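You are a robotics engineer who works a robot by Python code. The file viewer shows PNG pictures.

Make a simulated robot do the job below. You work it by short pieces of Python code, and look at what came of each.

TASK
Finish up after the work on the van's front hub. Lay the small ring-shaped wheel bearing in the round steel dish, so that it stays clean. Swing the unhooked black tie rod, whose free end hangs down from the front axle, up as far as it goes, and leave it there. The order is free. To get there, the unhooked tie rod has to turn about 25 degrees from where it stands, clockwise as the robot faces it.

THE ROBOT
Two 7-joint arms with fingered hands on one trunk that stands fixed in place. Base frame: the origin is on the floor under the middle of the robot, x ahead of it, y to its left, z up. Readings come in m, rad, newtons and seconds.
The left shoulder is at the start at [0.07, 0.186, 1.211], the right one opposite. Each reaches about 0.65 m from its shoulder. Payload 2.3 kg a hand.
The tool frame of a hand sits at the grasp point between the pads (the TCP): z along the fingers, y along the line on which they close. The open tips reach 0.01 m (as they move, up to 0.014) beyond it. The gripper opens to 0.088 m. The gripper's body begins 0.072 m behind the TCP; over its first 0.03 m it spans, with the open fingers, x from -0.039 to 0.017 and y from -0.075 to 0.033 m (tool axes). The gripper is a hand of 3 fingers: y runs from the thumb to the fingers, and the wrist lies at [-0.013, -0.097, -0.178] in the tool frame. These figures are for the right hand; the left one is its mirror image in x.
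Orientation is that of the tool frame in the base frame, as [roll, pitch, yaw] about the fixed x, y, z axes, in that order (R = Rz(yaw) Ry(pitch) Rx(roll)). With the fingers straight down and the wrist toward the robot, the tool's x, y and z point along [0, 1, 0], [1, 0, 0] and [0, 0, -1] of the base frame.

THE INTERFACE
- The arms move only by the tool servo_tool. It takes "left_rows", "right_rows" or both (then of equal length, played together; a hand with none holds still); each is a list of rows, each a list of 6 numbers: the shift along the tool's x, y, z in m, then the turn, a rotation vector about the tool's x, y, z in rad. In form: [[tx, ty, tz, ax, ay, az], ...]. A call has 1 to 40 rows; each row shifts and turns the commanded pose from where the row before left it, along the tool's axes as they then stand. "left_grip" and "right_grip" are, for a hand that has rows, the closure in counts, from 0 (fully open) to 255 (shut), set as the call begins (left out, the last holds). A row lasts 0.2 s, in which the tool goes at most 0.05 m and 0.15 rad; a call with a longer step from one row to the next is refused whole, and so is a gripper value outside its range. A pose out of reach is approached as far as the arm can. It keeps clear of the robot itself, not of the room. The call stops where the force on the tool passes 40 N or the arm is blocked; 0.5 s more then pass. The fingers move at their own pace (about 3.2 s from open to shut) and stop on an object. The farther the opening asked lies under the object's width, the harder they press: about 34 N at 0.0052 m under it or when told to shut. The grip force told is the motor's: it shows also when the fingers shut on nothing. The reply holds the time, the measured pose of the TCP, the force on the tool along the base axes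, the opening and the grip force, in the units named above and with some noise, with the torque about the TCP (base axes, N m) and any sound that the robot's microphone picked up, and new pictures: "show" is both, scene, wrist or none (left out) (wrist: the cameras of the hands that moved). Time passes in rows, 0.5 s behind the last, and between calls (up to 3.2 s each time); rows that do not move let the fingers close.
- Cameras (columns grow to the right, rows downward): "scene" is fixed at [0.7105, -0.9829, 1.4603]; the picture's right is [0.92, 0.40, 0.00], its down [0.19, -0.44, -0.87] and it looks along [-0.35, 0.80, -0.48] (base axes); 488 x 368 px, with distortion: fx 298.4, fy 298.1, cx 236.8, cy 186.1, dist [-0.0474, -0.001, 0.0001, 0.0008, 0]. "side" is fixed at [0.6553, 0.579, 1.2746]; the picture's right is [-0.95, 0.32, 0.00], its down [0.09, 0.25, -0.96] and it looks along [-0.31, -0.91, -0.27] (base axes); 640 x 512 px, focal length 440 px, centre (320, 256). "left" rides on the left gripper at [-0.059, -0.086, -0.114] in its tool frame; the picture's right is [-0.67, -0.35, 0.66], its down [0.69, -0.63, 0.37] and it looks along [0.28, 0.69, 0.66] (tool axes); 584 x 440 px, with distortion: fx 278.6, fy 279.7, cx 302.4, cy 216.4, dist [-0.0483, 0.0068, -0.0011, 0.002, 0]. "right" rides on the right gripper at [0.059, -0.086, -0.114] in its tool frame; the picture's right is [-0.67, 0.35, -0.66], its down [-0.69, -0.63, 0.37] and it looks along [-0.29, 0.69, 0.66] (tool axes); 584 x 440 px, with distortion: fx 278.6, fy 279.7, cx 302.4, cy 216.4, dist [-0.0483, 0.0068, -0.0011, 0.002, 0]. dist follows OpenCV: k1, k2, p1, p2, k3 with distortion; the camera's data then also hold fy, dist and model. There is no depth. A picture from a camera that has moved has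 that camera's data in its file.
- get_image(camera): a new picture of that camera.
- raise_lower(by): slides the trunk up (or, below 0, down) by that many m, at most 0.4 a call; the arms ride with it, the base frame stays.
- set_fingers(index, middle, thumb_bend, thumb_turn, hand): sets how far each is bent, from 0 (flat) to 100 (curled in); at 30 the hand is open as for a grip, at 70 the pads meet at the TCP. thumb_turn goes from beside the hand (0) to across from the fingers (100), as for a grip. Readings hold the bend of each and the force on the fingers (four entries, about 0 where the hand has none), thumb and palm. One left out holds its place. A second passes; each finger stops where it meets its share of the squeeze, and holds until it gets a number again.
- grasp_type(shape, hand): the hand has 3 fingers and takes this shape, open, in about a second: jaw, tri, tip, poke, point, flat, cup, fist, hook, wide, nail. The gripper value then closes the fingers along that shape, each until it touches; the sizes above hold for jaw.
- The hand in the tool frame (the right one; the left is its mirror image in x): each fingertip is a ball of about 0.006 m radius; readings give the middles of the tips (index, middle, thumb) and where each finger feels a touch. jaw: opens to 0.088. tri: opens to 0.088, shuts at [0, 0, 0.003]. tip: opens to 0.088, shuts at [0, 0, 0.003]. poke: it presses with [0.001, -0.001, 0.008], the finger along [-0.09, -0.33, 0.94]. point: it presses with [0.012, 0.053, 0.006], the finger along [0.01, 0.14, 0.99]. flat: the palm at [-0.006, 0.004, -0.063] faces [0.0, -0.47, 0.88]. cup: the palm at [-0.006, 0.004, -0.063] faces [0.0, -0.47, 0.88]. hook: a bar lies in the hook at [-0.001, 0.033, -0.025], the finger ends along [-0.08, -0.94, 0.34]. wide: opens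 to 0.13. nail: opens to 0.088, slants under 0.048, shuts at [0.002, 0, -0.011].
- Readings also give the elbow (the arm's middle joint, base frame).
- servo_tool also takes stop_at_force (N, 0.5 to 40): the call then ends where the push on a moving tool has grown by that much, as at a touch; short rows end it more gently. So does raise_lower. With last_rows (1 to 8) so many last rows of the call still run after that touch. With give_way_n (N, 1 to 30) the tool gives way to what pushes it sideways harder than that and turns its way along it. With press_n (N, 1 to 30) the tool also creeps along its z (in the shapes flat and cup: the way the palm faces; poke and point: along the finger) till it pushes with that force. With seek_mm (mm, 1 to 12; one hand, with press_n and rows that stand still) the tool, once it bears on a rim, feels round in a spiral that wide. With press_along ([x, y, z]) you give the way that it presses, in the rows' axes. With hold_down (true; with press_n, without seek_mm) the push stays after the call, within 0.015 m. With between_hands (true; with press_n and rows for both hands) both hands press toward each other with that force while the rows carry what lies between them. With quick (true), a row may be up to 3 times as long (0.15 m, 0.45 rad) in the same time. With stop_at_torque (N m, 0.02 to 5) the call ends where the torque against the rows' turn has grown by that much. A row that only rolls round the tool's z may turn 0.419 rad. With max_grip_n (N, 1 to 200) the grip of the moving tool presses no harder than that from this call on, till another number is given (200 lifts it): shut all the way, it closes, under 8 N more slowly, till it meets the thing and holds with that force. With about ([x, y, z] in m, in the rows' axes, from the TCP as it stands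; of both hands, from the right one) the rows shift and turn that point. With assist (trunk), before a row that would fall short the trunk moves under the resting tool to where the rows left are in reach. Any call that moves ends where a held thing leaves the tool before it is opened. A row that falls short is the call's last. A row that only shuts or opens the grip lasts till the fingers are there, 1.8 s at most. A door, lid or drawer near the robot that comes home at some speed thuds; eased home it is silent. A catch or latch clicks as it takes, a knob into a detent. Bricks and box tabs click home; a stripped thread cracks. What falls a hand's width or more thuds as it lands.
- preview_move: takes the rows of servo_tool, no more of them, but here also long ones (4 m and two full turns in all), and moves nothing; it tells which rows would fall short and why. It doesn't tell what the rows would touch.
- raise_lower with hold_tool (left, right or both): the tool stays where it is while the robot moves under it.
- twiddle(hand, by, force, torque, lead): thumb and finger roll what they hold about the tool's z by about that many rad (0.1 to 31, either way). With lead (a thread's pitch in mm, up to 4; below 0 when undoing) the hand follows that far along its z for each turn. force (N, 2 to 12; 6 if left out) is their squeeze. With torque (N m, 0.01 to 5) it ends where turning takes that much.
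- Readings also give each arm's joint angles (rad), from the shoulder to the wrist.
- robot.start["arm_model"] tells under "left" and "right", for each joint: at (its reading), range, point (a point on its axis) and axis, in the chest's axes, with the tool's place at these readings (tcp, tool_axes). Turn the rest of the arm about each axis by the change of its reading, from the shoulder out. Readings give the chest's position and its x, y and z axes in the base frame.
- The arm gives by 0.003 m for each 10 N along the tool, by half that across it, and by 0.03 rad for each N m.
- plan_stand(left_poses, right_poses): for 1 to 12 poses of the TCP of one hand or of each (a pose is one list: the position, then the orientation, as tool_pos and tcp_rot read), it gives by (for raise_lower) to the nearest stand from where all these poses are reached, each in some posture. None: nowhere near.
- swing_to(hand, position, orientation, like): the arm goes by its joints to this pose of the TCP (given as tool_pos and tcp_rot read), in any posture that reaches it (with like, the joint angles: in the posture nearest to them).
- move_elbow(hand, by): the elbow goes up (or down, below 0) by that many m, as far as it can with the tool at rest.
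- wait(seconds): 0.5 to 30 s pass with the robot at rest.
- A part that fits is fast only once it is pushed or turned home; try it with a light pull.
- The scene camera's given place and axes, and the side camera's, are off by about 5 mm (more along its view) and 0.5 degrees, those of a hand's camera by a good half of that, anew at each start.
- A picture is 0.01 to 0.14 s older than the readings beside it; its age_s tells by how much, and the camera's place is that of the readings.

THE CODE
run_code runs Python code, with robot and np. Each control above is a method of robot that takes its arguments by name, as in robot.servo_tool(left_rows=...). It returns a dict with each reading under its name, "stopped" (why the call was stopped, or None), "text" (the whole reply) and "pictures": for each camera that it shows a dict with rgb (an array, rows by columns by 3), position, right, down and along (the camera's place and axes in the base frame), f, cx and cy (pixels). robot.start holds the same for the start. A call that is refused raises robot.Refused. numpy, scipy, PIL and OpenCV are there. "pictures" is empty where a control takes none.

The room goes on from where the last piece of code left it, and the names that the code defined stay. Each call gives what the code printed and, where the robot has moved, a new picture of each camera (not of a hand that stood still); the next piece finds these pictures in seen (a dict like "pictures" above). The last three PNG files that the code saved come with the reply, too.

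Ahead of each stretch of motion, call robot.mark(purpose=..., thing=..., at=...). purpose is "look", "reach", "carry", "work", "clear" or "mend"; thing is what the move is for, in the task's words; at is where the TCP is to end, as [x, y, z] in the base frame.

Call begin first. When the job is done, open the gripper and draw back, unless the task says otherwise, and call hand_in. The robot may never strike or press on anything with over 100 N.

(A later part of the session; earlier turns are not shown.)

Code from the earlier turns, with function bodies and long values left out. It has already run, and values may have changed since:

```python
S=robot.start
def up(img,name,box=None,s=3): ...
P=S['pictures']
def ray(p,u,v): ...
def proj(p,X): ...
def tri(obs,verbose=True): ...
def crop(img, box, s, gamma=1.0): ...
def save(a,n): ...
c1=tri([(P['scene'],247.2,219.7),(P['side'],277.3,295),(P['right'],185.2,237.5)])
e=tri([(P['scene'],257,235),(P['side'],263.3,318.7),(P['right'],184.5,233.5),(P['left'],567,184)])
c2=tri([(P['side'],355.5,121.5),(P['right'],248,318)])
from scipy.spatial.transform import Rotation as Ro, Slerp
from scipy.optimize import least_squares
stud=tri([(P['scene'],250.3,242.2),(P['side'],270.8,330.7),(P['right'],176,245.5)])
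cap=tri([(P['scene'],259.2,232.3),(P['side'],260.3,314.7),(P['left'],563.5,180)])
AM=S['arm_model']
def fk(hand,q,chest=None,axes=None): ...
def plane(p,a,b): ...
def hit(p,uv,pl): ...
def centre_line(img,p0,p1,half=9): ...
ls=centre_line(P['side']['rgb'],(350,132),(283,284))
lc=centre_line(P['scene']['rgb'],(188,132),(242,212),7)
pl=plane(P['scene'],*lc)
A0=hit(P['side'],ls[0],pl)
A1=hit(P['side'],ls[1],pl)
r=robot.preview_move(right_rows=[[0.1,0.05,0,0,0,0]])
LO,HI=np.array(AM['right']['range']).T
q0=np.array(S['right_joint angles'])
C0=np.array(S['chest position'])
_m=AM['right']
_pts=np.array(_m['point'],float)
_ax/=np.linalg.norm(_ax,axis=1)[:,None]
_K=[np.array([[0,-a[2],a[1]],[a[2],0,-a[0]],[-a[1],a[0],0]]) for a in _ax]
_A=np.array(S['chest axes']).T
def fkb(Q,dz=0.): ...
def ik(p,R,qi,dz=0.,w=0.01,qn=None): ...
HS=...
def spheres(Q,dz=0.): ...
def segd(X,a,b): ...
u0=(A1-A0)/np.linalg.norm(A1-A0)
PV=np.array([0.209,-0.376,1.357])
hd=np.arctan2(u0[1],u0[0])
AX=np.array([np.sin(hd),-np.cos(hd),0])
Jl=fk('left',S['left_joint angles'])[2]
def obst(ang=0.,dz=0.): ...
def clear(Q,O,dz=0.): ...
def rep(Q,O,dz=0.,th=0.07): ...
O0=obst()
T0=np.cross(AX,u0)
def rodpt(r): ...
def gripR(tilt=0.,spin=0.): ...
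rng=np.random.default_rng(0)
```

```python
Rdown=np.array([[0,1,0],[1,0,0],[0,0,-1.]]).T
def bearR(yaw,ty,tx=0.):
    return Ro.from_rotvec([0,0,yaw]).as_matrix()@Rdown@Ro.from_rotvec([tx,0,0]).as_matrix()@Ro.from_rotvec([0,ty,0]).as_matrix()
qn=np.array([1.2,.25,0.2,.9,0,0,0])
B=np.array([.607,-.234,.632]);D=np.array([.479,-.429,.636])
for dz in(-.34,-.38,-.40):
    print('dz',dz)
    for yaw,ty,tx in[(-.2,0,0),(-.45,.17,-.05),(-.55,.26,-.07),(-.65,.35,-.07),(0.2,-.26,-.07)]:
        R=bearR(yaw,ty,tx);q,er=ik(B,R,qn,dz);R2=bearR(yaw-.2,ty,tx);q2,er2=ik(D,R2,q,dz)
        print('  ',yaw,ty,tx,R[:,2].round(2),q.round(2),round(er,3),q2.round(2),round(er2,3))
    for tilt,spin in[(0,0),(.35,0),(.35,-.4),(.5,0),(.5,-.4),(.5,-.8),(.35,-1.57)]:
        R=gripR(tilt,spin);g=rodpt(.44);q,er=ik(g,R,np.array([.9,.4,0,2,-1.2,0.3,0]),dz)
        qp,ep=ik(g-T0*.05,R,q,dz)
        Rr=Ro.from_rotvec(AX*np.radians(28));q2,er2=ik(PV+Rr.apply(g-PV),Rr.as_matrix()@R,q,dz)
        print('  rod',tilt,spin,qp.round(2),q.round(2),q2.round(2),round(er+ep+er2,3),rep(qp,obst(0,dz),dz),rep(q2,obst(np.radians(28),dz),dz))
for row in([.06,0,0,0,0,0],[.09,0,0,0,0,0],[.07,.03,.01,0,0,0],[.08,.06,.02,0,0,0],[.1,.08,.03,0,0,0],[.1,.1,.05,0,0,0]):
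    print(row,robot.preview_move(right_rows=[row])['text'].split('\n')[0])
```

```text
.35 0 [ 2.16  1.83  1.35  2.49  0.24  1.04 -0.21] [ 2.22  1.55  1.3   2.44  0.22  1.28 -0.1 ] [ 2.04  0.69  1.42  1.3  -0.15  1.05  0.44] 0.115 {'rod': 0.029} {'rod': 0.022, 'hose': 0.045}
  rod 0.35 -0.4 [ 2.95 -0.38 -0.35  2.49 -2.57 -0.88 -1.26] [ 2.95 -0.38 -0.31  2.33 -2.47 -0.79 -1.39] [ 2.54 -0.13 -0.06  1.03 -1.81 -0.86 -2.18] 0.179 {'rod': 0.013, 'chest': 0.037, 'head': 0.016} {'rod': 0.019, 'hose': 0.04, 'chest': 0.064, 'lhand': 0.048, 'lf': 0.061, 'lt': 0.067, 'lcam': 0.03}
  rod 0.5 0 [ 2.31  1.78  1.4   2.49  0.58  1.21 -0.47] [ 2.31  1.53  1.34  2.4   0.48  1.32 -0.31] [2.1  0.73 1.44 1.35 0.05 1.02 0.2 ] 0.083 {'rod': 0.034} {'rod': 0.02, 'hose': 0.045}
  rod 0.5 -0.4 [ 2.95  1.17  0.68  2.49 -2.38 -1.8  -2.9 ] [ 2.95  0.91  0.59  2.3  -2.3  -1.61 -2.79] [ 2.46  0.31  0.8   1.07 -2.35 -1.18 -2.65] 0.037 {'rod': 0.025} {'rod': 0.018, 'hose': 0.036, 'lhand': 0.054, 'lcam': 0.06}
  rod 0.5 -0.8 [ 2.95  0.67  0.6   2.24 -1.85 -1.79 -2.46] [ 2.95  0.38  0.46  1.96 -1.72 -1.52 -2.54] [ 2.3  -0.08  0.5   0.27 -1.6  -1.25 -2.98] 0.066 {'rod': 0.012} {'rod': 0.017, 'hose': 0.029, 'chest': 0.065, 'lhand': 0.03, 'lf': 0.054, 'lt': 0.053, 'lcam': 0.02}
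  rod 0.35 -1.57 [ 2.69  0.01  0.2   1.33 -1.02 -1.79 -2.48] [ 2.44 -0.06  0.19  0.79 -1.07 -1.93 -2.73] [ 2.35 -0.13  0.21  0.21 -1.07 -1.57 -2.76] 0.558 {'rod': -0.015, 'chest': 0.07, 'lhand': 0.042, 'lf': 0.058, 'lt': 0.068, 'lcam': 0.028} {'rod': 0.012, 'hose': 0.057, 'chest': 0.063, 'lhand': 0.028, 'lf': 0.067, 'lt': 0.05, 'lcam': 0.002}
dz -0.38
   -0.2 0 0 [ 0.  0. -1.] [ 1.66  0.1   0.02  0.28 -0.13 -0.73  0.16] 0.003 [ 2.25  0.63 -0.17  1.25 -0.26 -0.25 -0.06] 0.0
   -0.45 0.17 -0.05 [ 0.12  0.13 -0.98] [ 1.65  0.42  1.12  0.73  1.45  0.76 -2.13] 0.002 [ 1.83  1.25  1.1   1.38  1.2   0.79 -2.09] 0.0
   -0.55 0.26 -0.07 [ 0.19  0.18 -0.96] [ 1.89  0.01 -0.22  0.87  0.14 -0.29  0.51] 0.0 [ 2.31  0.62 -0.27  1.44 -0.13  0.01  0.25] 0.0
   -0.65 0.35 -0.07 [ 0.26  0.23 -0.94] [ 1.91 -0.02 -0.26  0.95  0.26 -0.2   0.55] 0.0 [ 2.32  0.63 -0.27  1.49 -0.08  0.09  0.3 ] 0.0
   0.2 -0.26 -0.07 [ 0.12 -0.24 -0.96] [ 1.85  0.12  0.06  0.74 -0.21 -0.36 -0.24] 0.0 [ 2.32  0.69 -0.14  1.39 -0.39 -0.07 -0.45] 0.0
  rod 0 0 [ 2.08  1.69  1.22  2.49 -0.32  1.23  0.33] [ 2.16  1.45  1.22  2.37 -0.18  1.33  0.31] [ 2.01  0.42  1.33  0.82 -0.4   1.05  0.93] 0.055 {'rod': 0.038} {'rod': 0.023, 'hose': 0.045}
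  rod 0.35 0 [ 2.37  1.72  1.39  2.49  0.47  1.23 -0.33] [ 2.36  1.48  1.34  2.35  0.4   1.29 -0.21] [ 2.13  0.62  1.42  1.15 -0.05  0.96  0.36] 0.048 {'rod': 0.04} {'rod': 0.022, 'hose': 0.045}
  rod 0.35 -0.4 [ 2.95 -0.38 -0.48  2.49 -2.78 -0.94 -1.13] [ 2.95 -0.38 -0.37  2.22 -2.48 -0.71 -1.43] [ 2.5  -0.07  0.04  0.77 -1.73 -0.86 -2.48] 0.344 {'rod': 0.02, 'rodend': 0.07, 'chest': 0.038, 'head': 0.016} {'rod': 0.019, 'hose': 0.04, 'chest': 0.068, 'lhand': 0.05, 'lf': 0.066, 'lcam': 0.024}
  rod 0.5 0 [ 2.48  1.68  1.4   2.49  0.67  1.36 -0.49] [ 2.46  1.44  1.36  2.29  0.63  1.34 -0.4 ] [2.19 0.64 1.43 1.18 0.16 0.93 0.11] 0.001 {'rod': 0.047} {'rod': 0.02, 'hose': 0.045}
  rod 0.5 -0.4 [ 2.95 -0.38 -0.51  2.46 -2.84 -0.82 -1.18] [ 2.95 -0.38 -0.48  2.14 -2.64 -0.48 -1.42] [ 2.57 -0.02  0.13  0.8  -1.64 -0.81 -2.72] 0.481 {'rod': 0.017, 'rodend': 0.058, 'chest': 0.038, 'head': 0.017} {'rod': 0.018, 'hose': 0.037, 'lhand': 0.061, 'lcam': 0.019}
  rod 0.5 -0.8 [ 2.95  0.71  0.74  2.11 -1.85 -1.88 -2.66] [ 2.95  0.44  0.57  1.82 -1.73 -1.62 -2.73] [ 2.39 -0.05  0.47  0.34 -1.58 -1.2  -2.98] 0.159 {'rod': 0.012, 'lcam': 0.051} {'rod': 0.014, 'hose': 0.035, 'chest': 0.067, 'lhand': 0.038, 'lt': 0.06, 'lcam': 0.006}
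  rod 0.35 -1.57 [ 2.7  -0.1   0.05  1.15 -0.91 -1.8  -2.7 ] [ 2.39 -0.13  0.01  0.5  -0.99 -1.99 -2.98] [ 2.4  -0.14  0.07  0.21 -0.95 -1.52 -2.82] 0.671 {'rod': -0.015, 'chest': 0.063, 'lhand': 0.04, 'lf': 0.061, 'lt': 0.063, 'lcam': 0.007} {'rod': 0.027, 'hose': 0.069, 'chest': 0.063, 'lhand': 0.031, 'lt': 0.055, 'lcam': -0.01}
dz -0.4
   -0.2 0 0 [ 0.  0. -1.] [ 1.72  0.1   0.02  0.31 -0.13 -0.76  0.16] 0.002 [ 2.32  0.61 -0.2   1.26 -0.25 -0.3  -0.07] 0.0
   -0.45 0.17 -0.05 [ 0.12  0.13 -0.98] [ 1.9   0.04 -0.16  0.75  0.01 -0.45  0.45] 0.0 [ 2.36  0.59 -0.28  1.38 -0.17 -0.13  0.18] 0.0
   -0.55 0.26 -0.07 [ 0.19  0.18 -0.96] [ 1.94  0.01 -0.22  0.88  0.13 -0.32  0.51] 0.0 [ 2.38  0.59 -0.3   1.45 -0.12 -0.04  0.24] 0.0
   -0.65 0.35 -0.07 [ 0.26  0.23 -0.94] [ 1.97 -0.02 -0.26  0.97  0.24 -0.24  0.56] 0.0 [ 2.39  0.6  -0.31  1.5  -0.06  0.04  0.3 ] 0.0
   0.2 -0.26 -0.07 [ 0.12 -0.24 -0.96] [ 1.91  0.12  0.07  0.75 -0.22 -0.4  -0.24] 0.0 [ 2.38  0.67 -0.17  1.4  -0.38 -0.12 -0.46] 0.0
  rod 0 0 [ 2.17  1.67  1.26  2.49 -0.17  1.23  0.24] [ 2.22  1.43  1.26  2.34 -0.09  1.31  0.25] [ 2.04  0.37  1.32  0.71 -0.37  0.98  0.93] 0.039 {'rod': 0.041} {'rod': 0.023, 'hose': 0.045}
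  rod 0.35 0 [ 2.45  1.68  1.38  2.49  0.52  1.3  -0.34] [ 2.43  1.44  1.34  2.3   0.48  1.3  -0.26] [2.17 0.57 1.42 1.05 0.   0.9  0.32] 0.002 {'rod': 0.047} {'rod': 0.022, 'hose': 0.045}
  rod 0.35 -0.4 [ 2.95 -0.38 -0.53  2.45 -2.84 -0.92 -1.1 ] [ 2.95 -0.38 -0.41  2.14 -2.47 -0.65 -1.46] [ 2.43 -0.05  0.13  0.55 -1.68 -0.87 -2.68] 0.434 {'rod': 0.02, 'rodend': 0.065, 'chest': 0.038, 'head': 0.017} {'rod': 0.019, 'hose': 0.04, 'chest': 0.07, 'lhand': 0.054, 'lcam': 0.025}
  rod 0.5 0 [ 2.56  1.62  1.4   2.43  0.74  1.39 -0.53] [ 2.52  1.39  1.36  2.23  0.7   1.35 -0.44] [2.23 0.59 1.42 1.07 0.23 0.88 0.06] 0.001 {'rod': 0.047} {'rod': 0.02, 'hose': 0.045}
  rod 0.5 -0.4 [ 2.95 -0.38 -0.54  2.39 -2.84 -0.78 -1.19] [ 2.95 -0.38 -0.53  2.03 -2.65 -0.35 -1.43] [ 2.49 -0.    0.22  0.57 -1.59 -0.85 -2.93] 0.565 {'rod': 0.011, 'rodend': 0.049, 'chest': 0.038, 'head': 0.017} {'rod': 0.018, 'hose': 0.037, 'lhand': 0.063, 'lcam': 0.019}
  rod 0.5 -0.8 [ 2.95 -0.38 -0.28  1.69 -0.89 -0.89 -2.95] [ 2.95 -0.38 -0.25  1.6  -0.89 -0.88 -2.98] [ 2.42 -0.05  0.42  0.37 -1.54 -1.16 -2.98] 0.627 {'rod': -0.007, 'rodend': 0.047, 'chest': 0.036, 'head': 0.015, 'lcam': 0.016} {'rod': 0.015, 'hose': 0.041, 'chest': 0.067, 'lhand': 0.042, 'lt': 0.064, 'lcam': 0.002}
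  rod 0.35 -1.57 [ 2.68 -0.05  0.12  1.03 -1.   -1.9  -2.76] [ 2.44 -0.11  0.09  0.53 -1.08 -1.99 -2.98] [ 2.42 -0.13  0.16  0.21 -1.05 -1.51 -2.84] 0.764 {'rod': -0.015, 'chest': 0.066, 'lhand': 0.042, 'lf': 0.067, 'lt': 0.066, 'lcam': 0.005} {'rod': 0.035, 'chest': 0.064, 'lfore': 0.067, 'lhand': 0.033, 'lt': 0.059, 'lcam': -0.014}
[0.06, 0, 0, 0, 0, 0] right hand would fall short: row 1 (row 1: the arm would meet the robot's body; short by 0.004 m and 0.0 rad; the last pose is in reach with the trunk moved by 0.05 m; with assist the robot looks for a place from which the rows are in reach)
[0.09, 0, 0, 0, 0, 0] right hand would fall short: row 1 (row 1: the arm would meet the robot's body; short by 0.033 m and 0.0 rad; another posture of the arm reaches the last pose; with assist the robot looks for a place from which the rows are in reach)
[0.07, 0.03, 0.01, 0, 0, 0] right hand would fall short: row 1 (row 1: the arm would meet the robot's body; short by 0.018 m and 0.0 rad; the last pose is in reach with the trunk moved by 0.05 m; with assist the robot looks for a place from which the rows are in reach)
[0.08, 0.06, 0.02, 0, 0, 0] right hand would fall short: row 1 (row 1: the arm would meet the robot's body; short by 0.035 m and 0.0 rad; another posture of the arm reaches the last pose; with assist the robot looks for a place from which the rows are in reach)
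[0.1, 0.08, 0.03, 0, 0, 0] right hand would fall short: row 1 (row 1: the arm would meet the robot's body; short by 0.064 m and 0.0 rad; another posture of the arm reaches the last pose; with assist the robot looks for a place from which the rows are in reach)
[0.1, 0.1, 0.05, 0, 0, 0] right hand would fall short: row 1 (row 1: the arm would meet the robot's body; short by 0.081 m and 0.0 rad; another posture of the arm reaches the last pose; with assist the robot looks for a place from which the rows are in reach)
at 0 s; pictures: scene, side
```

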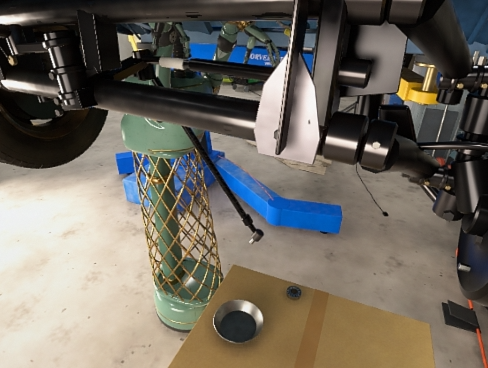

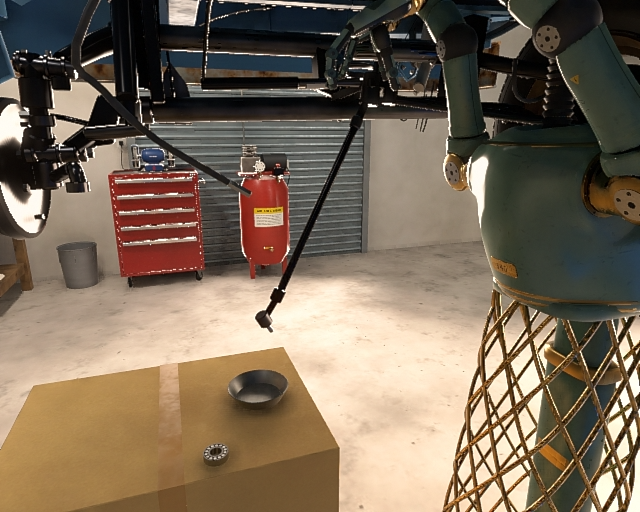

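```python
import time
def gripR2(flip,tilt,spin):
    R=np.stack([-u0*flip,AX*flip,T0],1)
    return Ro.from_rotvec(-u0*spin).as_matrix()@R@Ro.from_rotvec([0,-tilt*flip,0]).as_matrix()
dz=-.37
qb=np.array([1.87,0.05,-0.1,0.85,0.1,-0.3,0.4])
res=[];t0=time.time()
for flip in(1,-1):
  for tilt in(0,.25,.5):
    for spin in(-1.2,-.9,-.6,-.3,0,.3,.6):
      for r_ in(.36,.44):
        R=gripR2(flip,tilt,spin);g=rodpt(r_);Rr=Ro.from_rotvec(AX*np.radians(29));ge=PV+Rr.apply(g-PV);Re=Rr.as_matrix()@R
        j7=ge+Re@np.array([-.013,-.064,-.134])
        if np.linalg.norm(j7-[.069,-.186,1.211+dz])>.49: continue
        for qi in([2.4,.3,-.8,1.8,-1,.8,1],[2.4,1,.6,1.8,0,.8,0],[2.4,.3,-.8,1.8,-1.5,-.5,1]):
            q,er=ik(g,R,np.array(qi),dz,qn=(q0+qb)/2+[0,.3,0,0,0,0,0])
            if er>3e-3: continue
            q2,er2=ik(ge,Re,q,dz)
            if er2>3e-3: continue
            c=np.linalg.norm(q-q0)+np.linalg.norm(q2-q)+np.linalg.norm(qb-q2)
            res.append((c,flip,tilt,spin,r_,q,q2))
res.sort(key=lambda x:x[0]);print(time.time()-t0)
seenk=set()
for c,f,t,s,r_,q,q2 in res:
    if (f,t,s,r_) in seenk: continue
    seenk.add((f,t,s,r_))
    if len(seenk)>22: break
    print(round(c,2),f,t,s,r_,q.round(2),q2.round(2),rep(q,obst(0,dz),dz,.04),rep(q2,obst(np.radians(29),dz),dz,.04))
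```

```text
17.55244517326355
5.46 1 0.5 0.6 0.36 [ 2.95 -0.05 -1.16  1.86 -1.18  1.44  2.53] [ 2.63  0.03 -0.79  1.16 -0.48  1.02  2.49] {'rod': 0.024} {'rod': 0.024}
5.54 -1 0.5 -0.6 0.36 [ 2.95 -0.14 -1.21  1.85 -1.22  1.65  0.07] [ 2.69 -0.04 -0.85  1.22 -0.55  1.2   0.  ] {'rod': 0.021} {'rod': 0.021, 'hose': 0.023}
5.6 1 0.5 0.6 0.44 [ 2.95  0.13 -0.87  2.   -1.09  1.28  2.15] [ 2.42  0.18 -0.45  0.86 -0.48  0.85  2.22] {'rod': 0.024} {'rod': 0.024}
5.61 1 0.25 0.6 0.36 [ 2.95  0.06 -1.04  1.95 -1.01  1.53  2.46] [ 2.55  0.14 -0.59  1.08 -0.33  1.12  2.37] {'rod': 0.026} {'rod': 0.026}
5.69 -1 0.5 -0.3 0.36 [ 2.95  0.11 -1.13  1.56 -1.38  1.81 -0.04] [ 2.59  0.25 -0.71  0.79 -0.85  1.33 -0.01] {'rod': 0.022} {'rod': 0.022, 'hose': 0.024}
5.85 1 0.5 0.3 0.44 [ 2.95 -0.15 -0.86  2.23 -0.77  1.14  2.23] [ 2.5  -0.1  -0.63  1.14 -0.01  0.7   2.19] {'rod': 0.022} {'rod': 0.022}
5.87 -1 0.5 -0.9 0.44 [ 2.79 -0.38 -1.08  2.19 -0.84  1.44 -0.01] [ 2.49 -0.23 -0.85  1.17 -0.14  0.84 -0.05] {'rod': 0.02} {'rod': 0.02, 'hose': 0.003}
5.9 1 0 0.6 0.36 [ 2.95  0.19 -0.89  2.   -0.87  1.62  2.37] [ 2.41  0.23 -0.37  0.88 -0.24  1.2   2.32] {'rod': 0.026} {'rod': 0.026}
5.95 1 0.5 0.3 0.36 [ 2.95 -0.32 -1.18  2.09 -1.05  1.21  2.69] [ 2.61 -0.27 -0.98  1.39 -0.23  0.79  2.69] {'rod': 0.022, 'head': 0.024} {'rod': 0.022, 'hose': 0.035}
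5.95 1 0.25 0.3 0.44 [ 2.95  0.08 -0.7   2.27 -0.57  1.33  2.02] [ 2.41  0.07 -0.3   1.01  0.08  0.91  1.93] {'rod': 0.024} {'rod': 0.024}
5.97 -1 0.5 -0.6 0.44 [ 2.79 -0.12 -1.08  2.02 -1.06  1.67 -0.21] [ 2.47  0.02 -0.7   0.99 -0.45  1.09 -0.16] {'rod': 0.02} {'rod': 0.02, 'hose': 0.01}
6.0 1 0.25 0.3 0.36 [ 2.95 -0.23 -1.06  2.2  -0.76  1.34  2.54] [ 2.59 -0.17 -0.75  1.36  0.08  0.94  2.4 ] {'rod': 0.024, 'head': 0.04} {'rod': 0.024, 'hose': 0.035}
6.0 1 0.25 0.6 0.44 [ 2.95  0.34 -0.74  2.01 -1.01  1.38  2.03] [ 2.21  0.28 -0.22  0.59 -0.43  0.92  2.18] {'rod': 0.026} {'rod': 0.026}
6.1 -1 0.25 -0.6 0.36 [ 2.83 -0.2  -1.24  2.05 -0.93  1.8  -0.19] [ 2.6  -0.11 -0.83  1.3  -0.22  1.3  -0.31] {'rod': 0.021} {'rod': 0.021, 'hose': 0.018}
6.14 1 0 0.3 0.36 [ 2.95 -0.09 -0.88  2.26 -0.51  1.49  2.41] [ 2.54 -0.01 -0.46  1.21  0.21  1.12  2.19] {'rod': 0.025} {'rod': 0.025, 'hose': 0.035}
6.18 -1 0.25 -0.3 0.36 [ 2.94  0.11 -1.08  1.75 -1.23  1.86 -0.35] [ 2.55  0.23 -0.61  0.91 -0.65  1.41 -0.37] {'rod': 0.022} {'rod': 0.022, 'hose': 0.021}
6.39 1 0.25 0 0.44 [ 2.95 -0.23 -0.59  2.4  -0.1   1.12  2.11] [ 2.46 -0.12 -0.35  1.06  0.68  0.76  1.67] {'rod': 0.022, 'head': 0.039} {'rod': 0.022}
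6.41 1 0 0.3 0.44 [ 2.95  0.43 -0.48  2.25 -0.53  1.49  1.76] [2.18 0.19 0.04 0.66 0.01 1.01 1.83] {'rod': 0.024} {'rod': 0.025}
6.53 -1 0.25 -0.6 0.44 [ 2.5  -0.22 -1.2   2.15 -0.63  1.99 -0.29] [ 2.32 -0.07 -0.82  1.   -0.03  1.19 -0.4 ] {'rod': 0.021} {'rod': 0.021, 'hose': 0.02}
6.67 -1 0.25 -0.9 0.44 [ 2.76 -0.38 -0.94  2.33 -0.52  1.53 -0.36] [ 2.45 -0.22 -0.68  1.15  0.19  0.93 -0.58] {'rod': 0.021} {'rod': 0.021, 'hose': 0.011}
6.67 -1 0 -0.6 0.36 [ 2.68 -0.21 -1.22  2.16 -0.6   1.99 -0.37] [ 2.48 -0.11 -0.79  1.24  0.05  1.39 -0.58] {'rod': 0.022} {'rod': 0.021, 'hose': 0.013}
6.7 1 0 0 0.44 [ 2.95  0.28 -0.27  2.38  0.02  1.5   1.66] [2.26 0.08 0.11 0.75 0.45 1.04 1.49] {'rod': 0.023} {'rod': 0.023}
at 0 s; pictures: none, as the robot has not moved
```

```python
dz=-.37
RG=gripR2(1,.3,.35);rG=.435
app=RG[:,2]-u0*(RG[:,2]@u0);app/=np.linalg.norm(app)
G=rodpt(rG)+app*0.005;PRE=G-app*0.055
print(RG,G,PRE,app)
NA,NC=3,10
qg_,_=ik(G,RG,np.array([2.8,.5,-.4,2.2,-.6,1.3,1.7]),dz);qp_,_=ik(PRE,RG,qg_,dz);print(qg_,qp_)
qa_=q0+[-.1,0,.45,0,0,-.1,0]
x0=np.vstack([q0+(qa_-q0)*s for s in np.linspace(0,1,NA+1)[1:]]+[qa_+(qp_-qa_)*s for s in np.linspace(0,1,NC+1)[1:]]).ravel()
OA=obst(0,0);OC=obst(0,dz);ENV=['rod','rodend','piv','other','damper'];SELF=['chest','head','lcam','lt','lf']
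def cost(x):
    Q=np.vstack([q0,x.reshape(-1,7)]);QA=Q[:NA+1];QC=Q[NA:]
    p,R,J=fkb(Q);out=[np.diff(Q,axis=0).ravel()*.6,np.diff(p,axis=0).ravel()*6,Ro.from_matrix(R[1:]@R[:-1].transpose(0,2,1)).as_rotvec().ravel(),np.diff(QC,2,axis=0).ravel(),np.diff(QA,2,axis=0).ravel()*3]
    out.append((p[-1]+[0,0,dz]-PRE)*200);out.append(Ro.from_matrix(R[-1]@RG.T).as_rotvec()*30)
    X,r=spheres(Q)
    XL=X[NA][None]+np.linspace(0,dz,20)[:,None,None]*np.array([0,0,1.]);XC=X[NA:]+[0,0,dz]
    for k in ENV:
        a,b,rr=OA[k]
        out.append(np.maximum(0,.03-(segd(X[1:NA],a,b)-r-rr)).ravel()*30)
        out.append(np.maximum(0,.05-(segd(XL,a,b)-r-rr)).ravel()*30)
        out.append(np.maximum(0,.04-(segd(XC,a,b)-r-rr)).ravel()*30)
    for k in SELF:
        a,b,rr=OA[k];out.append(np.maximum(0,.065-(segd(X[1:],a,b)-r-rr)).ravel()*20)
    out.append(np.maximum(0,Q[2:]-(HI-.2)).ravel()*3);out.append(np.maximum(0,(LO+.3)-Q[2:]).ravel()*3)
    out.append(np.maximum(0,J[1:NA+1,5,2]-1.573)*50)
    return np.concatenate(out)
t0=time.time();sol=least_squares(cost,x0,max_nfev=60);print(time.time()-t0,sol.cost)
Q=np.vstack([q0,sol.x.reshape(-1,7)]);p,R,J=fkb(Q)
for i in range(len(Q)):
    d=0 if i<NA else dz
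    print(i,Q[i].round(2),(p[i]+[0,0,d]).round(3),R[i][:,2].round(2),(J[i,3]+[0,0,d]).round(2),rep(Q[i],obst(0,d),d,.06))
def rel_rows(poses):
    return [np.r_[Ra.T@(pb-pa),Ro.from_matrix(Ra.T@Rb).as_rotvec()].tolist() for (pa,Ra),(pb,Rb) in zip(poses[:-1],poses[1:])]
poses=[(p[i]+[0,0,dz],R[i]) for i in range(len(Q))]+[(G,RG)]
for a in np.radians([10,20,29]):
    Rr=Ro.from_rotvec(AX*a);poses.append((PV+Rr.apply(G-PV),Rr.as_matrix()@RG))
print(robot.preview_move(right_rows=rel_rows(poses))['text'])
```

```text
[[-0.255   0.5375  0.8038]
 [ 0.0344 -0.8257  0.5631]
 [ 0.9663  0.1712  0.1921]] [ 0.4288 -0.3107  0.987 ] [ 0.3907 -0.3409  0.9612] [0.6925 0.5481 0.469 ]
[ 2.9471  0.0383 -0.7584  2.2225 -0.6661  1.2995  2.0954] [ 2.947   0.1623 -0.9424  2.2831 -0.839   1.4736  2.0564]
8.699008464813232 1.078870787725978
0 [ 2.9  -0.13 -1.63  1.09 -2.14  1.98  2.04] [ 0.243 -0.326  1.395] [ 0. -0. -1.] [ 0.12 -0.18  1.43] {'piv': 0.024, 'other': 0.043, 'damper': 0.036, 'head': 0.059}
1 [ 2.86 -0.14 -1.43  1.02 -2.23  1.92  2.06] [ 0.279 -0.314  1.383] [-0.1  -0.08 -0.99] [ 0.14 -0.18  1.43] {'piv': 0.033, 'damper': 0.045}
2 [ 2.83 -0.16 -1.23  0.94 -2.33  1.88  2.09] [ 0.309 -0.292  1.373] [-0.17 -0.18 -0.97] [ 0.15 -0.17  1.43] {}
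3 [ 2.82 -0.22 -1.03  0.87 -2.43  1.87  2.12] [ 0.327 -0.256  1.001] [-0.2  -0.3  -0.93] [ 0.15 -0.15  1.05] {'rod': 0.047, 'chest': 0.057}
4 [ 2.83 -0.14 -1.24  1.29 -2.32  1.86  1.94] [ 0.286 -0.299  0.948] [-0.23  0.07 -0.97] [ 0.15 -0.18  1.06] {'rod': 0.035}
5 [ 2.79 -0.11 -1.35  1.48 -2.13  1.82  1.88] [ 0.293 -0.306  0.927] [-0.09  0.26 -0.96] [ 0.15 -0.18  1.06] {'rod': 0.044}
6 [ 2.77 -0.08 -1.41  1.61 -1.96  1.8   1.89] [ 0.306 -0.31   0.923] [ 0.07  0.41 -0.91] [ 0.16 -0.19  1.05] {'rod': 0.043}
7 [ 2.77 -0.04 -1.43  1.72 -1.8   1.78  1.92] [ 0.318 -0.314  0.925] [ 0.23  0.53 -0.81] [ 0.16 -0.2   1.05] {'rod': 0.043}
8 [ 2.77 -0.   -1.42  1.83 -1.65  1.77  1.97] [ 0.331 -0.319  0.928] [ 0.38  0.63 -0.68] [ 0.16 -0.21  1.05] {'rod': 0.042}
9 [ 2.77  0.03 -1.39  1.93 -1.5   1.74  2.01] [ 0.344 -0.326  0.933] [ 0.52  0.68 -0.52] [ 0.16 -0.22  1.05] {'rod': 0.04}
10 [ 2.77  0.06 -1.33  2.03 -1.33  1.72  2.06] [ 0.357 -0.331  0.939] [ 0.63  0.7  -0.34] [ 0.16 -0.22  1.05] {'rod': 0.04}
11 [ 2.77  0.06 -1.25  2.12 -1.15  1.69  2.11] [ 0.37  -0.334  0.946] [ 0.71  0.69 -0.16] [ 0.16 -0.22  1.05] {'rod': 0.041}
12 [ 2.77  0.06 -1.15  2.21 -0.96  1.66  2.16] [ 0.382 -0.338  0.954] [0.77 0.64 0.02] [ 0.16 -0.22  1.05] {'rod': 0.045}
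13 [ 2.77  0.05 -1.04  2.28 -0.76  1.64  2.21] [ 0.391 -0.341  0.961] [0.8  0.56 0.19] [ 0.16 -0.22  1.05] {'rod': 0.049}
every row is in reach
right fingertips at the last pose, as now bent (base frame): [[0.596, -0.313, 1.533], [0.606, -0.313, 1.523], [0.557, -0.229, 1.5]]
at 0 s; pictures: scene, side
```

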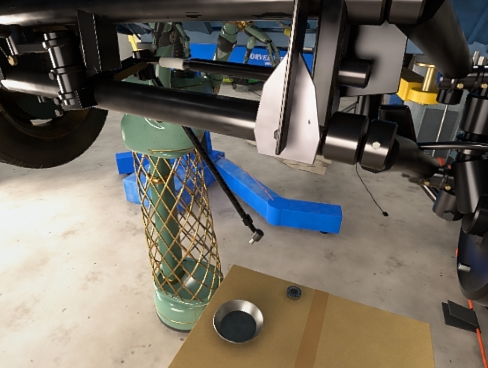

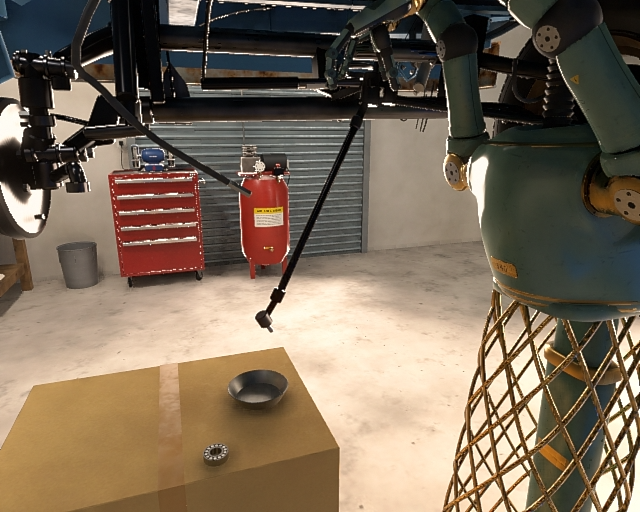

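```python
dz=-.35
NA,NC=3,12
qa_=np.array([2.82,-.2,-1.1,1.05,-2.3,1.85,2.1]);qp_,_=ik(PRE,RG,Q[-1],dz)
x0=np.vstack([q0+(qa_-q0)*s for s in np.linspace(0,1,NA+1)[1:]]+[qa_+(qp_-qa_)*s for s in np.linspace(0,1,NC+1)[1:]]).ravel()
def cost(x):
    Q=np.vstack([q0,x.reshape(-1,7)]);QA=Q[:NA+1];QC=Q[NA:]
    p,R,J=fkb(Q);out=[np.diff(Q,axis=0).ravel()*.5,np.diff(p,axis=0).ravel()*12,Ro.from_matrix(R[1:]@R[:-1].transpose(0,2,1)).as_rotvec().ravel()*1.5,np.diff(QC,2,axis=0).ravel()*2,np.diff(QA,2,axis=0).ravel()*3,np.diff(p[NA:],2,axis=0).ravel()*20]
    out.append((p[-1]+[0,0,dz]-PRE)*200);out.append(Ro.from_matrix(R[-1]@RG.T).as_rotvec()*30)
    X,r=spheres(Q)
    XL=X[NA][None]+np.linspace(0,dz,20)[:,None,None]*np.array([0,0,1.]);XC=X[NA:]+[0,0,dz]
    for k in ENV:
        a,b,rr=OA[k]
        out.append(np.maximum(0,.028-(segd(X[1:NA],a,b)-r-rr)).ravel()*30)
        out.append(np.maximum(0,.042-(segd(XL,a,b)-r-rr)).ravel()*30)
        out.append(np.maximum(0,.035-(segd(XC,a,b)-r-rr)).ravel()*30)
    for k in SELF:
        a,b,rr=OA[k];out.append(np.maximum(0,.06-(segd(X[1:],a,b)-r-rr)).ravel()*20)
    out.append(np.maximum(0,Q[2:]-(HI-.12)).ravel()*3);out.append(np.maximum(0,(LO+.2)-Q[2:]).ravel()*3)
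    out.append(np.maximum(0,J[1:NA+1,5,2]-1.573)*50)
    return np.concatenate(out)
t0=time.time();sol=least_squares(cost,x0,max_nfev=100);print(time.time()-t0,sol.cost)
Q=np.vstack([q0,sol.x.reshape(-1,7)]);p,R,J=fkb(Q)
for i in range(len(Q)):
    d=0 if i<NA else dz
    print(i,Q[i].round(2),(p[i]+[0,0,d]).round(3),R[i][:,2].round(2),(J[i,5]+[0,0,d]).round(2),rep(Q[i],obst(0,d),d,.06))
print('lowering',[rep(Q[NA],{k:OA[k] for k in ENV},d,.06) for d in np.linspace(0,dz,8)])
poses=[(p[i]+[0,0,dz],R[i]) for i in range(len(Q))]+[(G,RG)]
planA=[(p[i],R[i]) for i in range(NA+1)];planC=poses[NA:-1]
for a in np.radians([12,26]):
    Rr=Ro.from_rotvec(AX*a);poses.append((PV+Rr.apply(G-PV),Rr.as_matrix()@RG))
poses.append((PV+Rr.apply(PRE-PV),Rr.as_matrix()@RG))
RB=bearR(-.55,.26,-.04)
sl=Slerp([0,1],Ro.from_matrix([poses[-1][1],RB]));pb=poses[-1][0];print(pb,np.linalg.norm(Ro.from_matrix(RB@poses[-1][1].T).as_rotvec()))
for s in np.linspace(0,1,7)[1:]: poses.append((pb+(B+[0,0,.07]-pb)*s,sl(s).as_matrix()))
poses+=[(B,RB),(B+[0,0,.06],RB),(D+[0,0,.06],RB),(D,RB)]
print(robot.preview_move(right_rows=rel_rows(poses))['text'])
q=Q[-1]
for pp,RR in poses[len(Q):]:
    q,er=ik(pp,RR,q,dz);print(q.round(2),round(er,3),pp.round(3),rep(q,obst(np.radians(26),dz),dz,.06))
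```

```text
5.6232123374938965 4.047439753118503
0 [ 2.9  -0.13 -1.63  1.09 -2.14  1.98  2.04] [ 0.243 -0.326  1.395] [ 0. -0. -1.] [ 0.15 -0.34  1.57] {'piv': 0.024, 'other': 0.043, 'damper': 0.036, 'head': 0.059}
1 [ 2.86 -0.17 -1.53  1.07 -2.12  1.96  2.  ] [ 0.273 -0.309  1.393] [-0.01 -0.07 -1.  ] [ 0.18 -0.32  1.57] {'piv': 0.034, 'damper': 0.047, 'chest': 0.06, 'head': 0.059}
2 [ 2.83 -0.21 -1.44  1.04 -2.1   1.93  1.96] [ 0.299 -0.288  1.391] [-0.01 -0.15 -0.99] [ 0.21 -0.3   1.57] {'piv': 0.058, 'chest': 0.057, 'head': 0.057}
3 [ 2.81 -0.27 -1.36  1.   -2.08  1.91  1.92] [ 0.321 -0.261  1.041] [ 0.01 -0.24 -0.97] [ 0.24 -0.27  1.23] {'rod': 0.043, 'chest': 0.053, 'head': 0.052}
4 [ 2.84 -0.23 -1.35  1.13 -1.94  1.91  1.74] [ 0.327 -0.259  1.037] [ 0.16 -0.12 -0.98] [ 0.22 -0.3   1.21] {'rod': 0.033, 'chest': 0.055, 'head': 0.053}
5 [ 2.85 -0.22 -1.35  1.28 -1.8   1.92  1.56] [ 0.334 -0.256  1.034] [ 0.32 -0.01 -0.95] [ 0.21 -0.33  1.18] {'rod': 0.031, 'chest': 0.056, 'head': 0.053}
6 [ 2.86 -0.21 -1.34  1.44 -1.67  1.92  1.4 ] [ 0.342 -0.253  1.031] [ 0.46  0.1  -0.88] [ 0.21 -0.35  1.15] {'rod': 0.031, 'chest': 0.057, 'head': 0.054}
7 [ 2.85 -0.21 -1.33  1.6  -1.54  1.91  1.27] [ 0.351 -0.251  1.029] [ 0.58  0.19 -0.79] [ 0.21 -0.36  1.12] {'rod': 0.032, 'chest': 0.057, 'head': 0.056}
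8 [ 2.84 -0.21 -1.3   1.73 -1.41  1.89  1.18] [ 0.362 -0.252  1.028] [ 0.68  0.24 -0.7 ] [ 0.2  -0.36  1.09] {'rod': 0.035, 'chest': 0.057, 'head': 0.056}
9 [ 2.84 -0.22 -1.28  1.85 -1.3   1.82  1.14] [ 0.374 -0.259  1.027] [ 0.75  0.24 -0.62] [ 0.2  -0.36  1.07] {'rod': 0.035, 'chest': 0.056, 'head': 0.055}
10 [ 2.84 -0.2  -1.24  1.94 -1.19  1.71  1.2 ] [ 0.387 -0.282  1.024] [ 0.8   0.24 -0.55] [ 0.2  -0.36  1.04] {'rod': 0.011, 'chest': 0.058, 'head': 0.059}
11 [ 2.83 -0.   -1.15  1.98 -1.01  1.56  1.5 ] [ 0.402 -0.338  1.011] [ 0.84  0.39 -0.37] [ 0.21 -0.39  0.99] {'rod': 0.017}
12 [ 2.83  0.09 -1.09  2.03 -0.92  1.52  1.67] [ 0.405 -0.359  0.998] [ 0.86  0.47 -0.21] [ 0.21 -0.4   0.96] {'rod': 0.033}
13 [ 2.84  0.14 -1.04  2.1  -0.87  1.52  1.8 ] [ 0.403 -0.361  0.986] [ 0.85  0.52 -0.07] [ 0.21 -0.39  0.94] {'rod': 0.035}
14 [ 2.84  0.17 -1.    2.2  -0.84  1.55  1.92] [ 0.397 -0.353  0.973] [0.83 0.56 0.06] [ 0.2  -0.38  0.92] {'rod': 0.04}
15 [ 2.85  0.19 -0.95  2.3  -0.81  1.58  2.02] [ 0.391 -0.341  0.961] [0.8  0.56 0.19] [ 0.2  -0.36  0.9 ] {'rod': 0.049}
lowering [{}, {}, {'rod': 0.055}, {'rod': 0.047}, {'rod': 0.048, 'piv': 0.059}, {'rod': 0.042, 'piv': 0.059}, {'rod': 0.039}, {'rod': 0.043}]
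[ 0.5399 -0.2995  1.0822] 1.9296421996275166
right hand would fall short: row 25, 26, 27 (row 25: joint 7 at its end (1 is at the shoulder); short by 0.014 m and 0.07 rad; another posture of the arm reaches the last pose; with assist the robot looks for a place from which the rows are in reach)
right fingertips at the last pose, as now bent (base frame): [[0.527, -0.451, 0.986], [0.521, -0.463, 0.982], [0.44, -0.403, 0.982]]
[ 2.86  0.04 -0.77  2.26 -0.63  1.41  2.08] 0.0 [ 0.429 -0.311  0.987] {}
[ 2.71  0.02 -0.54  1.91 -0.3   1.29  2.08] 0.0 [ 0.498 -0.291  1.043] {}
[ 2.49  0.04 -0.39  1.28 -0.03  1.04  2.04] 0.0 [ 0.563 -0.274  1.125] {'rod': 0.021, 'hose': 0.056}
[ 2.5   0.09 -0.43  1.49 -0.09  1.27  2.07] 0.0 [ 0.54  -0.299  1.082] {'rod': 0.049}
[ 2.48  0.06 -0.54  1.6  -0.3   1.24  2.06] 0.0 [ 0.551 -0.289  1.019] {}
[ 2.43  0.01 -0.63  1.63 -0.49  1.15  2.04] 0.0 [ 0.562 -0.278  0.955] {}
[ 2.35 -0.07 -0.68  1.6  -0.67  1.    2.05] 0.0 [ 0.573 -0.267  0.892] {}
[ 2.25 -0.14 -0.72  1.49 -0.88  0.8   2.14] 0.0 [ 0.585 -0.256  0.829] {}
[ 2.08 -0.23 -0.8   1.28 -1.25  0.63  2.48] 0.0 [ 0.596 -0.245  0.765] {}
[ 1.77 -0.3  -1.12  0.94 -1.57  0.69  2.98] 0.041 [ 0.607 -0.234  0.702] {'chest': 0.056}
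[ 1.61 -0.24 -1.04  0.83 -1.57  0.53  2.98] 0.026 [ 0.607 -0.234  0.632] {'chest': 0.058}
[ 1.75 -0.29 -1.11  0.93 -1.57  0.67  2.98] 0.037 [ 0.607 -0.234  0.692] {'chest': 0.056}
[ 1.9   0.13 -1.13  1.32 -1.26  0.97  2.11] 0.0 [ 0.479 -0.429  0.696] {}
[ 1.75  0.17 -1.03  1.27 -1.1   0.9   1.99] 0.0 [ 0.479 -0.429  0.636] {}
at 0 s; pictures: scene, side
```

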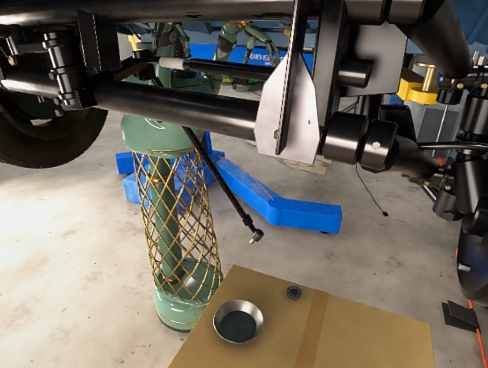

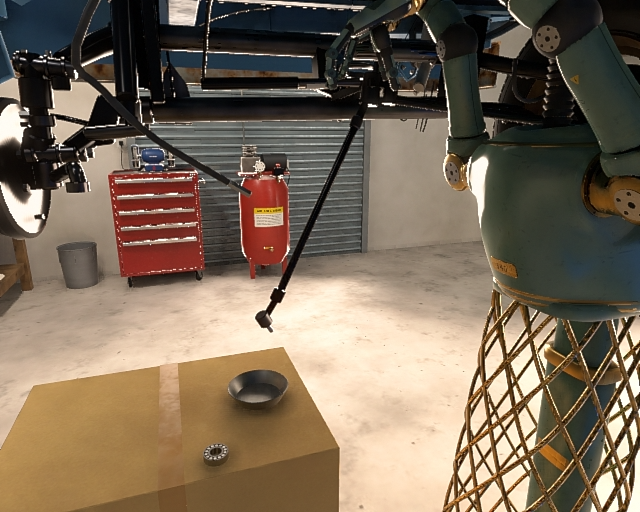

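```python
init=np.array([[2.82,-.22,-1.1,.95,-2.4,1.87,2.12],[2.83,-.14,-1.24,1.29,-2.32,1.86,1.94],[2.77,-.08,-1.41,1.61,-1.96,1.8,1.89],[2.77,.03,-1.39,1.93,-1.5,1.74,2.01],Q[-1]])
from scipy.interpolate import interp1d,CubicSpline
x0=np.vstack([q0+(init[0]-q0)*s for s in np.linspace(0,1,NA+1)[1:]]+list(interp1d([0,.25,.45,.7,1],init,axis=0)(np.linspace(0,1,NC+1)[1:]))).ravel()
def cost(x):
    Q=np.vstack([q0,x.reshape(-1,7)]);QA=Q[:NA+1];QC=Q[NA:]
    p,R,J=fkb(Q);out=[np.diff(Q,axis=0).ravel()*.5,np.diff(p,axis=0).ravel()*12,Ro.from_matrix(R[1:]@R[:-1].transpose(0,2,1)).as_rotvec().ravel()*1.5,np.diff(QC,2,axis=0).ravel()*2,np.diff(QA,2,axis=0).ravel()*3,np.diff(p[NA:],2,axis=0).ravel()*30]
    out.append((p[-1]+[0,0,dz]-PRE)*200);out.append(Ro.from_matrix(R[-1]@RG.T).as_rotvec()*30)
    X,r=spheres(Q)
    XL=X[NA][None]+np.linspace(0,dz,20)[:,None,None]*np.array([0,0,1.]);XC=X[NA:]+[0,0,dz]
    XC=np.concatenate([XC,(XC[1:]*2+XC[:-1])/3,(XC[1:]+2*XC[:-1])/3])
    for k in ENV:
        a,b,rr=OA[k]
        out.append(np.maximum(0,.028-(segd(X[1:NA],a,b)-r-rr)).ravel()*30)
        out.append(np.maximum(0,.042-(segd(XL,a,b)-r-rr)).ravel()*30)
        out.append(np.maximum(0,.033-(segd(XC,a,b)-r-rr)).ravel()*30)
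    for k in SELF:
        a,b,rr=OA[k];out.append(np.maximum(0,.06-(segd(X[1:],a,b)-r-rr)).ravel()*20)
    out.append(np.maximum(0,Q[2:]-(HI-.12)).ravel()*3);out.append(np.maximum(0,(LO+.2)-Q[2:]).ravel()*3)
    out.append(np.maximum(0,J[1:NA+1,5,2]-1.573)*50)
    return np.concatenate(out)
t0=time.time();sol=least_squares(cost,x0,max_nfev=100);print(time.time()-t0,sol.cost)
Q=np.vstack([q0,sol.x.reshape(-1,7)]);p,R,J=fkb(Q)
for i in range(len(Q)):
    d=0 if i<NA else dz
    print(i,Q[i].round(2),(p[i]+[0,0,d]).round(3),R[i][:,2].round(2),(J[i,5]+[0,0,d]).round(2),rep(Q[i],obst(0,d),d,.05))
print('lowering',[rep(Q[NA],{k:OA[k] for k in ENV},d,.06) for d in np.linspace(0,dz,8)])
poses=[(p[i]+[0,0,dz],R[i]) for i in range(len(Q))]+[(G,RG)]
planA=[(p[i],R[i]) for i in range(NA+1)];planC=poses[NA:-1]
for a in np.radians([12,26]):
    Rr=Ro.from_rotvec(AX*a);poses.append((PV+Rr.apply(G-PV),Rr.as_matrix()@RG))
poses.append((PV+Rr.apply(PRE-PV),Rr.as_matrix()@RG))
RB=bearR(.12,-.24,-.04)
sl=Slerp([0,1],Ro.from_matrix([poses[-1][1],RB]));pb=poses[-1][0];print(pb,np.linalg.norm(Ro.from_matrix(RB@poses[-1][1].T).as_rotvec()))
for s in np.linspace(0,1,7)[1:]: poses.append((pb+(B+[0,0,.07]-pb)*s,sl(s).as_matrix()))
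poses+=[(B,RB),(B+[0,0,.06],RB),(D+[0,0,.06],RB),(D,RB)]
print(robot.preview_move(right_rows=rel_rows(poses))['text'])
q=Q[-1]
for pp,RR in poses[len(Q):]:
    q,er=ik(pp,RR,q,dz);print(q.round(2),round(er,3),pp.round(3),rep(q,obst(np.radians(26),dz),dz,.06))
```

```text
4.910761833190918 1.179847684926344
0 [ 2.9  -0.13 -1.63  1.09 -2.14  1.98  2.04] [ 0.243 -0.326  1.395] [ 0. -0. -1.] [ 0.15 -0.34  1.57] {'piv': 0.024, 'other': 0.043, 'damper': 0.036}
1 [ 2.87 -0.16 -1.5   1.06 -2.22  1.96  2.05] [ 0.261 -0.311  1.386] [-0.09 -0.05 -0.99] [ 0.18 -0.32  1.57] {'piv': 0.033, 'damper': 0.046}
2 [ 2.86 -0.21 -1.37  1.03 -2.3   1.95  2.07] [ 0.276 -0.293  1.379] [-0.18 -0.12 -0.98] [ 0.22 -0.3   1.57] {}
3 [ 2.85 -0.27 -1.24  1.   -2.38  1.95  2.08] [ 0.285 -0.268  1.026] [-0.24 -0.21 -0.95] [ 0.24 -0.26  1.22] {'rod': 0.042, 'head': 0.047}
4 [ 2.86 -0.23 -1.31  1.17 -2.25  1.94  2.02] [ 0.283 -0.276  1.01 ] [-0.16 -0.02 -0.99] [ 0.22 -0.31  1.2 ] {'rod': 0.03}
5 [ 2.86 -0.2  -1.39  1.35 -2.14  1.92  1.97] [ 0.282 -0.283  0.997] [-0.06  0.15 -0.99] [ 0.2  -0.34  1.17] {'rod': 0.031}
6 [ 2.86 -0.17 -1.44  1.5  -2.03  1.9   1.94] [ 0.284 -0.29   0.986] [ 0.05  0.3  -0.95] [ 0.18 -0.37  1.14] {'rod': 0.033}
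7 [ 2.85 -0.14 -1.48  1.64 -1.92  1.88  1.93] [ 0.289 -0.296  0.977] [ 0.17  0.43 -0.89] [ 0.17 -0.39  1.11] {'rod': 0.032}
8 [ 2.85 -0.1  -1.49  1.77 -1.81  1.85  1.93] [ 0.298 -0.302  0.971] [ 0.29  0.54 -0.79] [ 0.15 -0.4   1.08] {'rod': 0.035}
9 [ 2.84 -0.05 -1.48  1.88 -1.7   1.82  1.95] [ 0.308 -0.308  0.967] [ 0.4   0.62 -0.68] [ 0.15 -0.41  1.05] {'rod': 0.035}
10 [ 2.84 -0.01 -1.44  1.97 -1.57  1.79  1.96] [ 0.32  -0.314  0.964] [ 0.51  0.67 -0.54] [ 0.15 -0.41  1.01] {'rod': 0.036}
11 [ 2.83  0.03 -1.38  2.06 -1.44  1.76  1.98] [ 0.333 -0.32   0.963] [ 0.6   0.7  -0.39] [ 0.15 -0.41  0.98] {'rod': 0.033}
12 [ 2.83  0.07 -1.31  2.14 -1.3   1.73  2.  ] [ 0.347 -0.326  0.962] [ 0.67  0.7  -0.24] [ 0.16 -0.4   0.96] {'rod': 0.033}
13 [ 2.82  0.1  -1.21  2.21 -1.14  1.7   2.02] [ 0.362 -0.331  0.961] [ 0.73  0.68 -0.09] [ 0.17 -0.39  0.93] {'rod': 0.037}
14 [ 2.82  0.13 -1.1   2.27 -0.97  1.66  2.04] [ 0.376 -0.336  0.961] [0.77 0.63 0.06] [ 0.18 -0.38  0.91] {'rod': 0.044}
15 [ 2.81  0.16 -0.97  2.3  -0.79  1.62  2.06] [ 0.391 -0.341  0.961] [0.8  0.56 0.19] [ 0.2  -0.36  0.9 ] {'rod': 0.05}
lowering [{}, {}, {'rod': 0.059}, {'rod': 0.057}, {'rod': 0.046}, {'rod': 0.042}, {'rod': 0.039}, {'rod': 0.042}]
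[ 0.5399 -0.2995  1.0822] 2.403360779001609
every row is in reach
right fingertips at the last pose, as now bent (base frame): [[0.53, -0.42, 0.984], [0.533, -0.434, 0.986], [0.432, -0.436, 0.982]]
[ 2.82  0.01 -0.8   2.26 -0.61  1.44  2.12] 0.0 [ 0.429 -0.311  0.987] {}
[ 2.69 -0.01 -0.57  1.91 -0.28  1.3   2.13] 0.0 [ 0.498 -0.291  1.043] {}
[ 2.48  0.01 -0.43  1.28 -0.01  1.04  2.07] 0.0 [ 0.563 -0.274  1.125] {'rod': 0.021, 'hose': 0.056}
[ 2.48  0.07 -0.47  1.49 -0.07  1.27  2.1 ] 0.0 [ 0.54  -0.299  1.082] {'rod': 0.049}
[ 2.39  0.07 -0.64  1.5  -0.35  1.34  2.07] 0.0 [ 0.551 -0.289  1.019] {}
[ 2.29  0.04 -0.79  1.44 -0.58  1.34  2.01] 0.0 [ 0.562 -0.278  0.955] {'rodend': 0.058}
[ 2.19 -0.03 -0.92  1.37 -0.76  1.27  1.94] 0.0 [ 0.573 -0.267  0.892] {}
[ 2.07 -0.14 -1.02  1.26 -0.94  1.12  1.92] 0.0 [ 0.585 -0.256  0.829] {}
[ 1.9  -0.24 -1.15  1.08 -1.16  0.94  2.03] 0.0 [ 0.596 -0.245  0.765] {}
[ 1.64 -0.23 -1.42  0.64 -1.52  0.85  2.47] 0.001 [ 0.607 -0.234  0.702] {}
[ 1.48 -0.19 -1.4   0.55 -1.5   0.69  2.49] 0.0 [ 0.607 -0.234  0.632] {}
[ 1.62 -0.23 -1.41  0.64 -1.52  0.83  2.46] 0.0 [ 0.607 -0.234  0.692] {}
[ 1.74  0.03 -1.36  1.3  -1.09  1.16  1.44] 0.0 [ 0.479 -0.429  0.696] {}
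[ 1.61  0.06 -1.27  1.27 -0.95  1.08  1.35] 0.0 [ 0.479 -0.429  0.636] {}
at 0 s; pictures: scene, side
```

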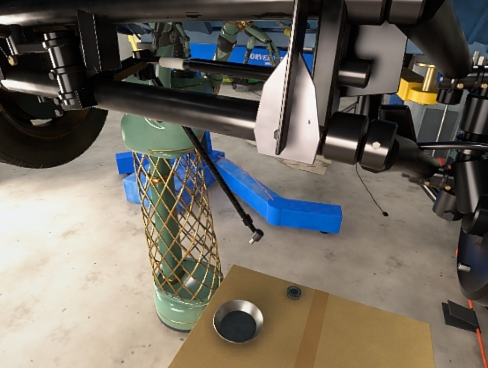

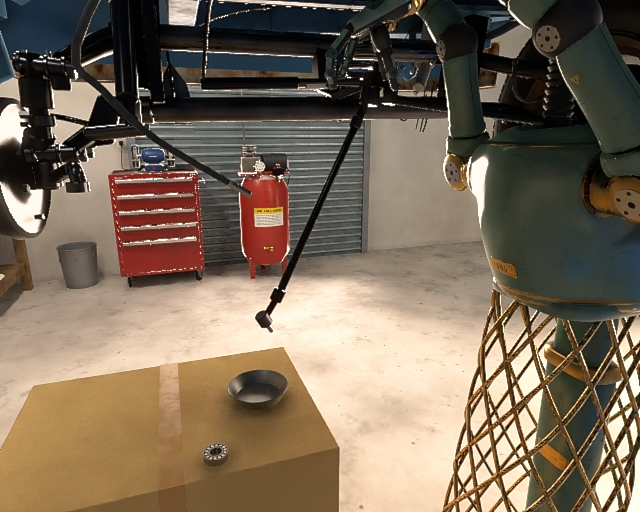

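```python
last=S
def pose(r=None):
    r=last if r is None else r
    return np.array(r['right_tool_pos'],float),Ro.from_euler('xyz',r['right_tcp_rot']).as_matrix()
from scipy.spatial.transform import RotationSpline
from scipy.interpolate import PchipInterpolator
def path(way,v=.035,w=.13,start=None,nmin=2):
    way=[pose() if start is None else start]+list(way)
    ps=np.array([a for a,_ in way]);Rs=Ro.from_matrix([b for _,b in way])
    d=np.hypot(np.linalg.norm(np.diff(ps,axis=0),axis=1)/v,(Rs[:-1].inv()*Rs[1:]).magnitude()/w);s=np.r_[0,np.cumsum(d)]
    fp=PchipInterpolator(s,ps);fr=Slerp(s,Rs)
    for n in range(nmin,60):
        k=np.arange(n)+.5;wt=np.minimum(1,np.minimum(k,n-k)/2+.15);t=np.clip(np.r_[0,np.cumsum(wt)]/wt.sum()*s[-1],0,s[-1])
        po=list(zip(fp(t),fr(t).as_matrix()));rows=np.array(rel_rows(po))
        if np.linalg.norm(rows[:,:3],axis=1).max()<=v and np.linalg.norm(rows[:,3:],axis=1).max()<=w: break
    return rows.tolist()
def show(r):
    global last;last=r
    print('stopped',r['stopped'])
    for k,v in r.items():
        if k not in('text','pictures','stopped') and not k.startswith('left'): print(' ',k,v)
rows=path(planA[1:],v=.025,w=.1);print(len(rows),robot.preview_move(right_rows=rows)['text'])
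robot.mark(purpose='reach',thing='unhooked black tie rod',at=G.round(3).tolist())
show(robot.servo_tool(right_rows=rows))
q=np.array(last['right_joint angles'])
print('lowering',[rep(q,{k:OA[k] for k in ENV},d,.06) for d in np.linspace(0,dz,8)])
```

```text
6 every row is in reach
right fingertips at the last pose, as now bent (base frame): [[0.328, -0.252, 1.359], [0.332, -0.266, 1.359], [0.237, -0.277, 1.389]]
stopped None
  clock 2.3
  right_tool_pos [0.2846, -0.2661, 1.3744]
  right_tcp_rot [-2.852, 0.146, 1.824]
  right_wrist_force [0.2, -0.3, 0.9]
  right_ft_torque [-0.02, -0.02, 0.01]
  right_gripper_width 0.0878
  right_gripper_force 0.0
  right_shape jaw
  right_bend [30.0, 30.0, 30.0, 97.0]
  right_finger forces [0.1, 0.1, 0.1, 0.0, 0.1, 0.0]
  right_fingertips [[0.0054, 0.0492, 0.0018], [-0.0087, 0.0505, 0.0032], [0.0003, -0.0499, 0.0007]]
  right_joint angles [2.794, -0.318, -1.412, 1.045, -2.274, 2.014, 2.005]
  right_elbow [0.1501, -0.1361, 1.4193]
  right joints allow a turn about the tool's z of [0.0, -0.175]
  trunk travel left (down, up) [-0.769, 0.071]
  chest position [0.0032, -0.0028, 1.2124]
  chest axes [[1.0, 0.0, -0.0034], [0.0, 1.0, 0.0012], [0.0034, -0.0012, 1.0]]
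lowering [{}, {}, {}, {}, {'rod': 0.051}, {'rod': 0.048}, {'rod': 0.046}, {'rod': 0.05}]
at 2 s; pictures: scene, right, side
```

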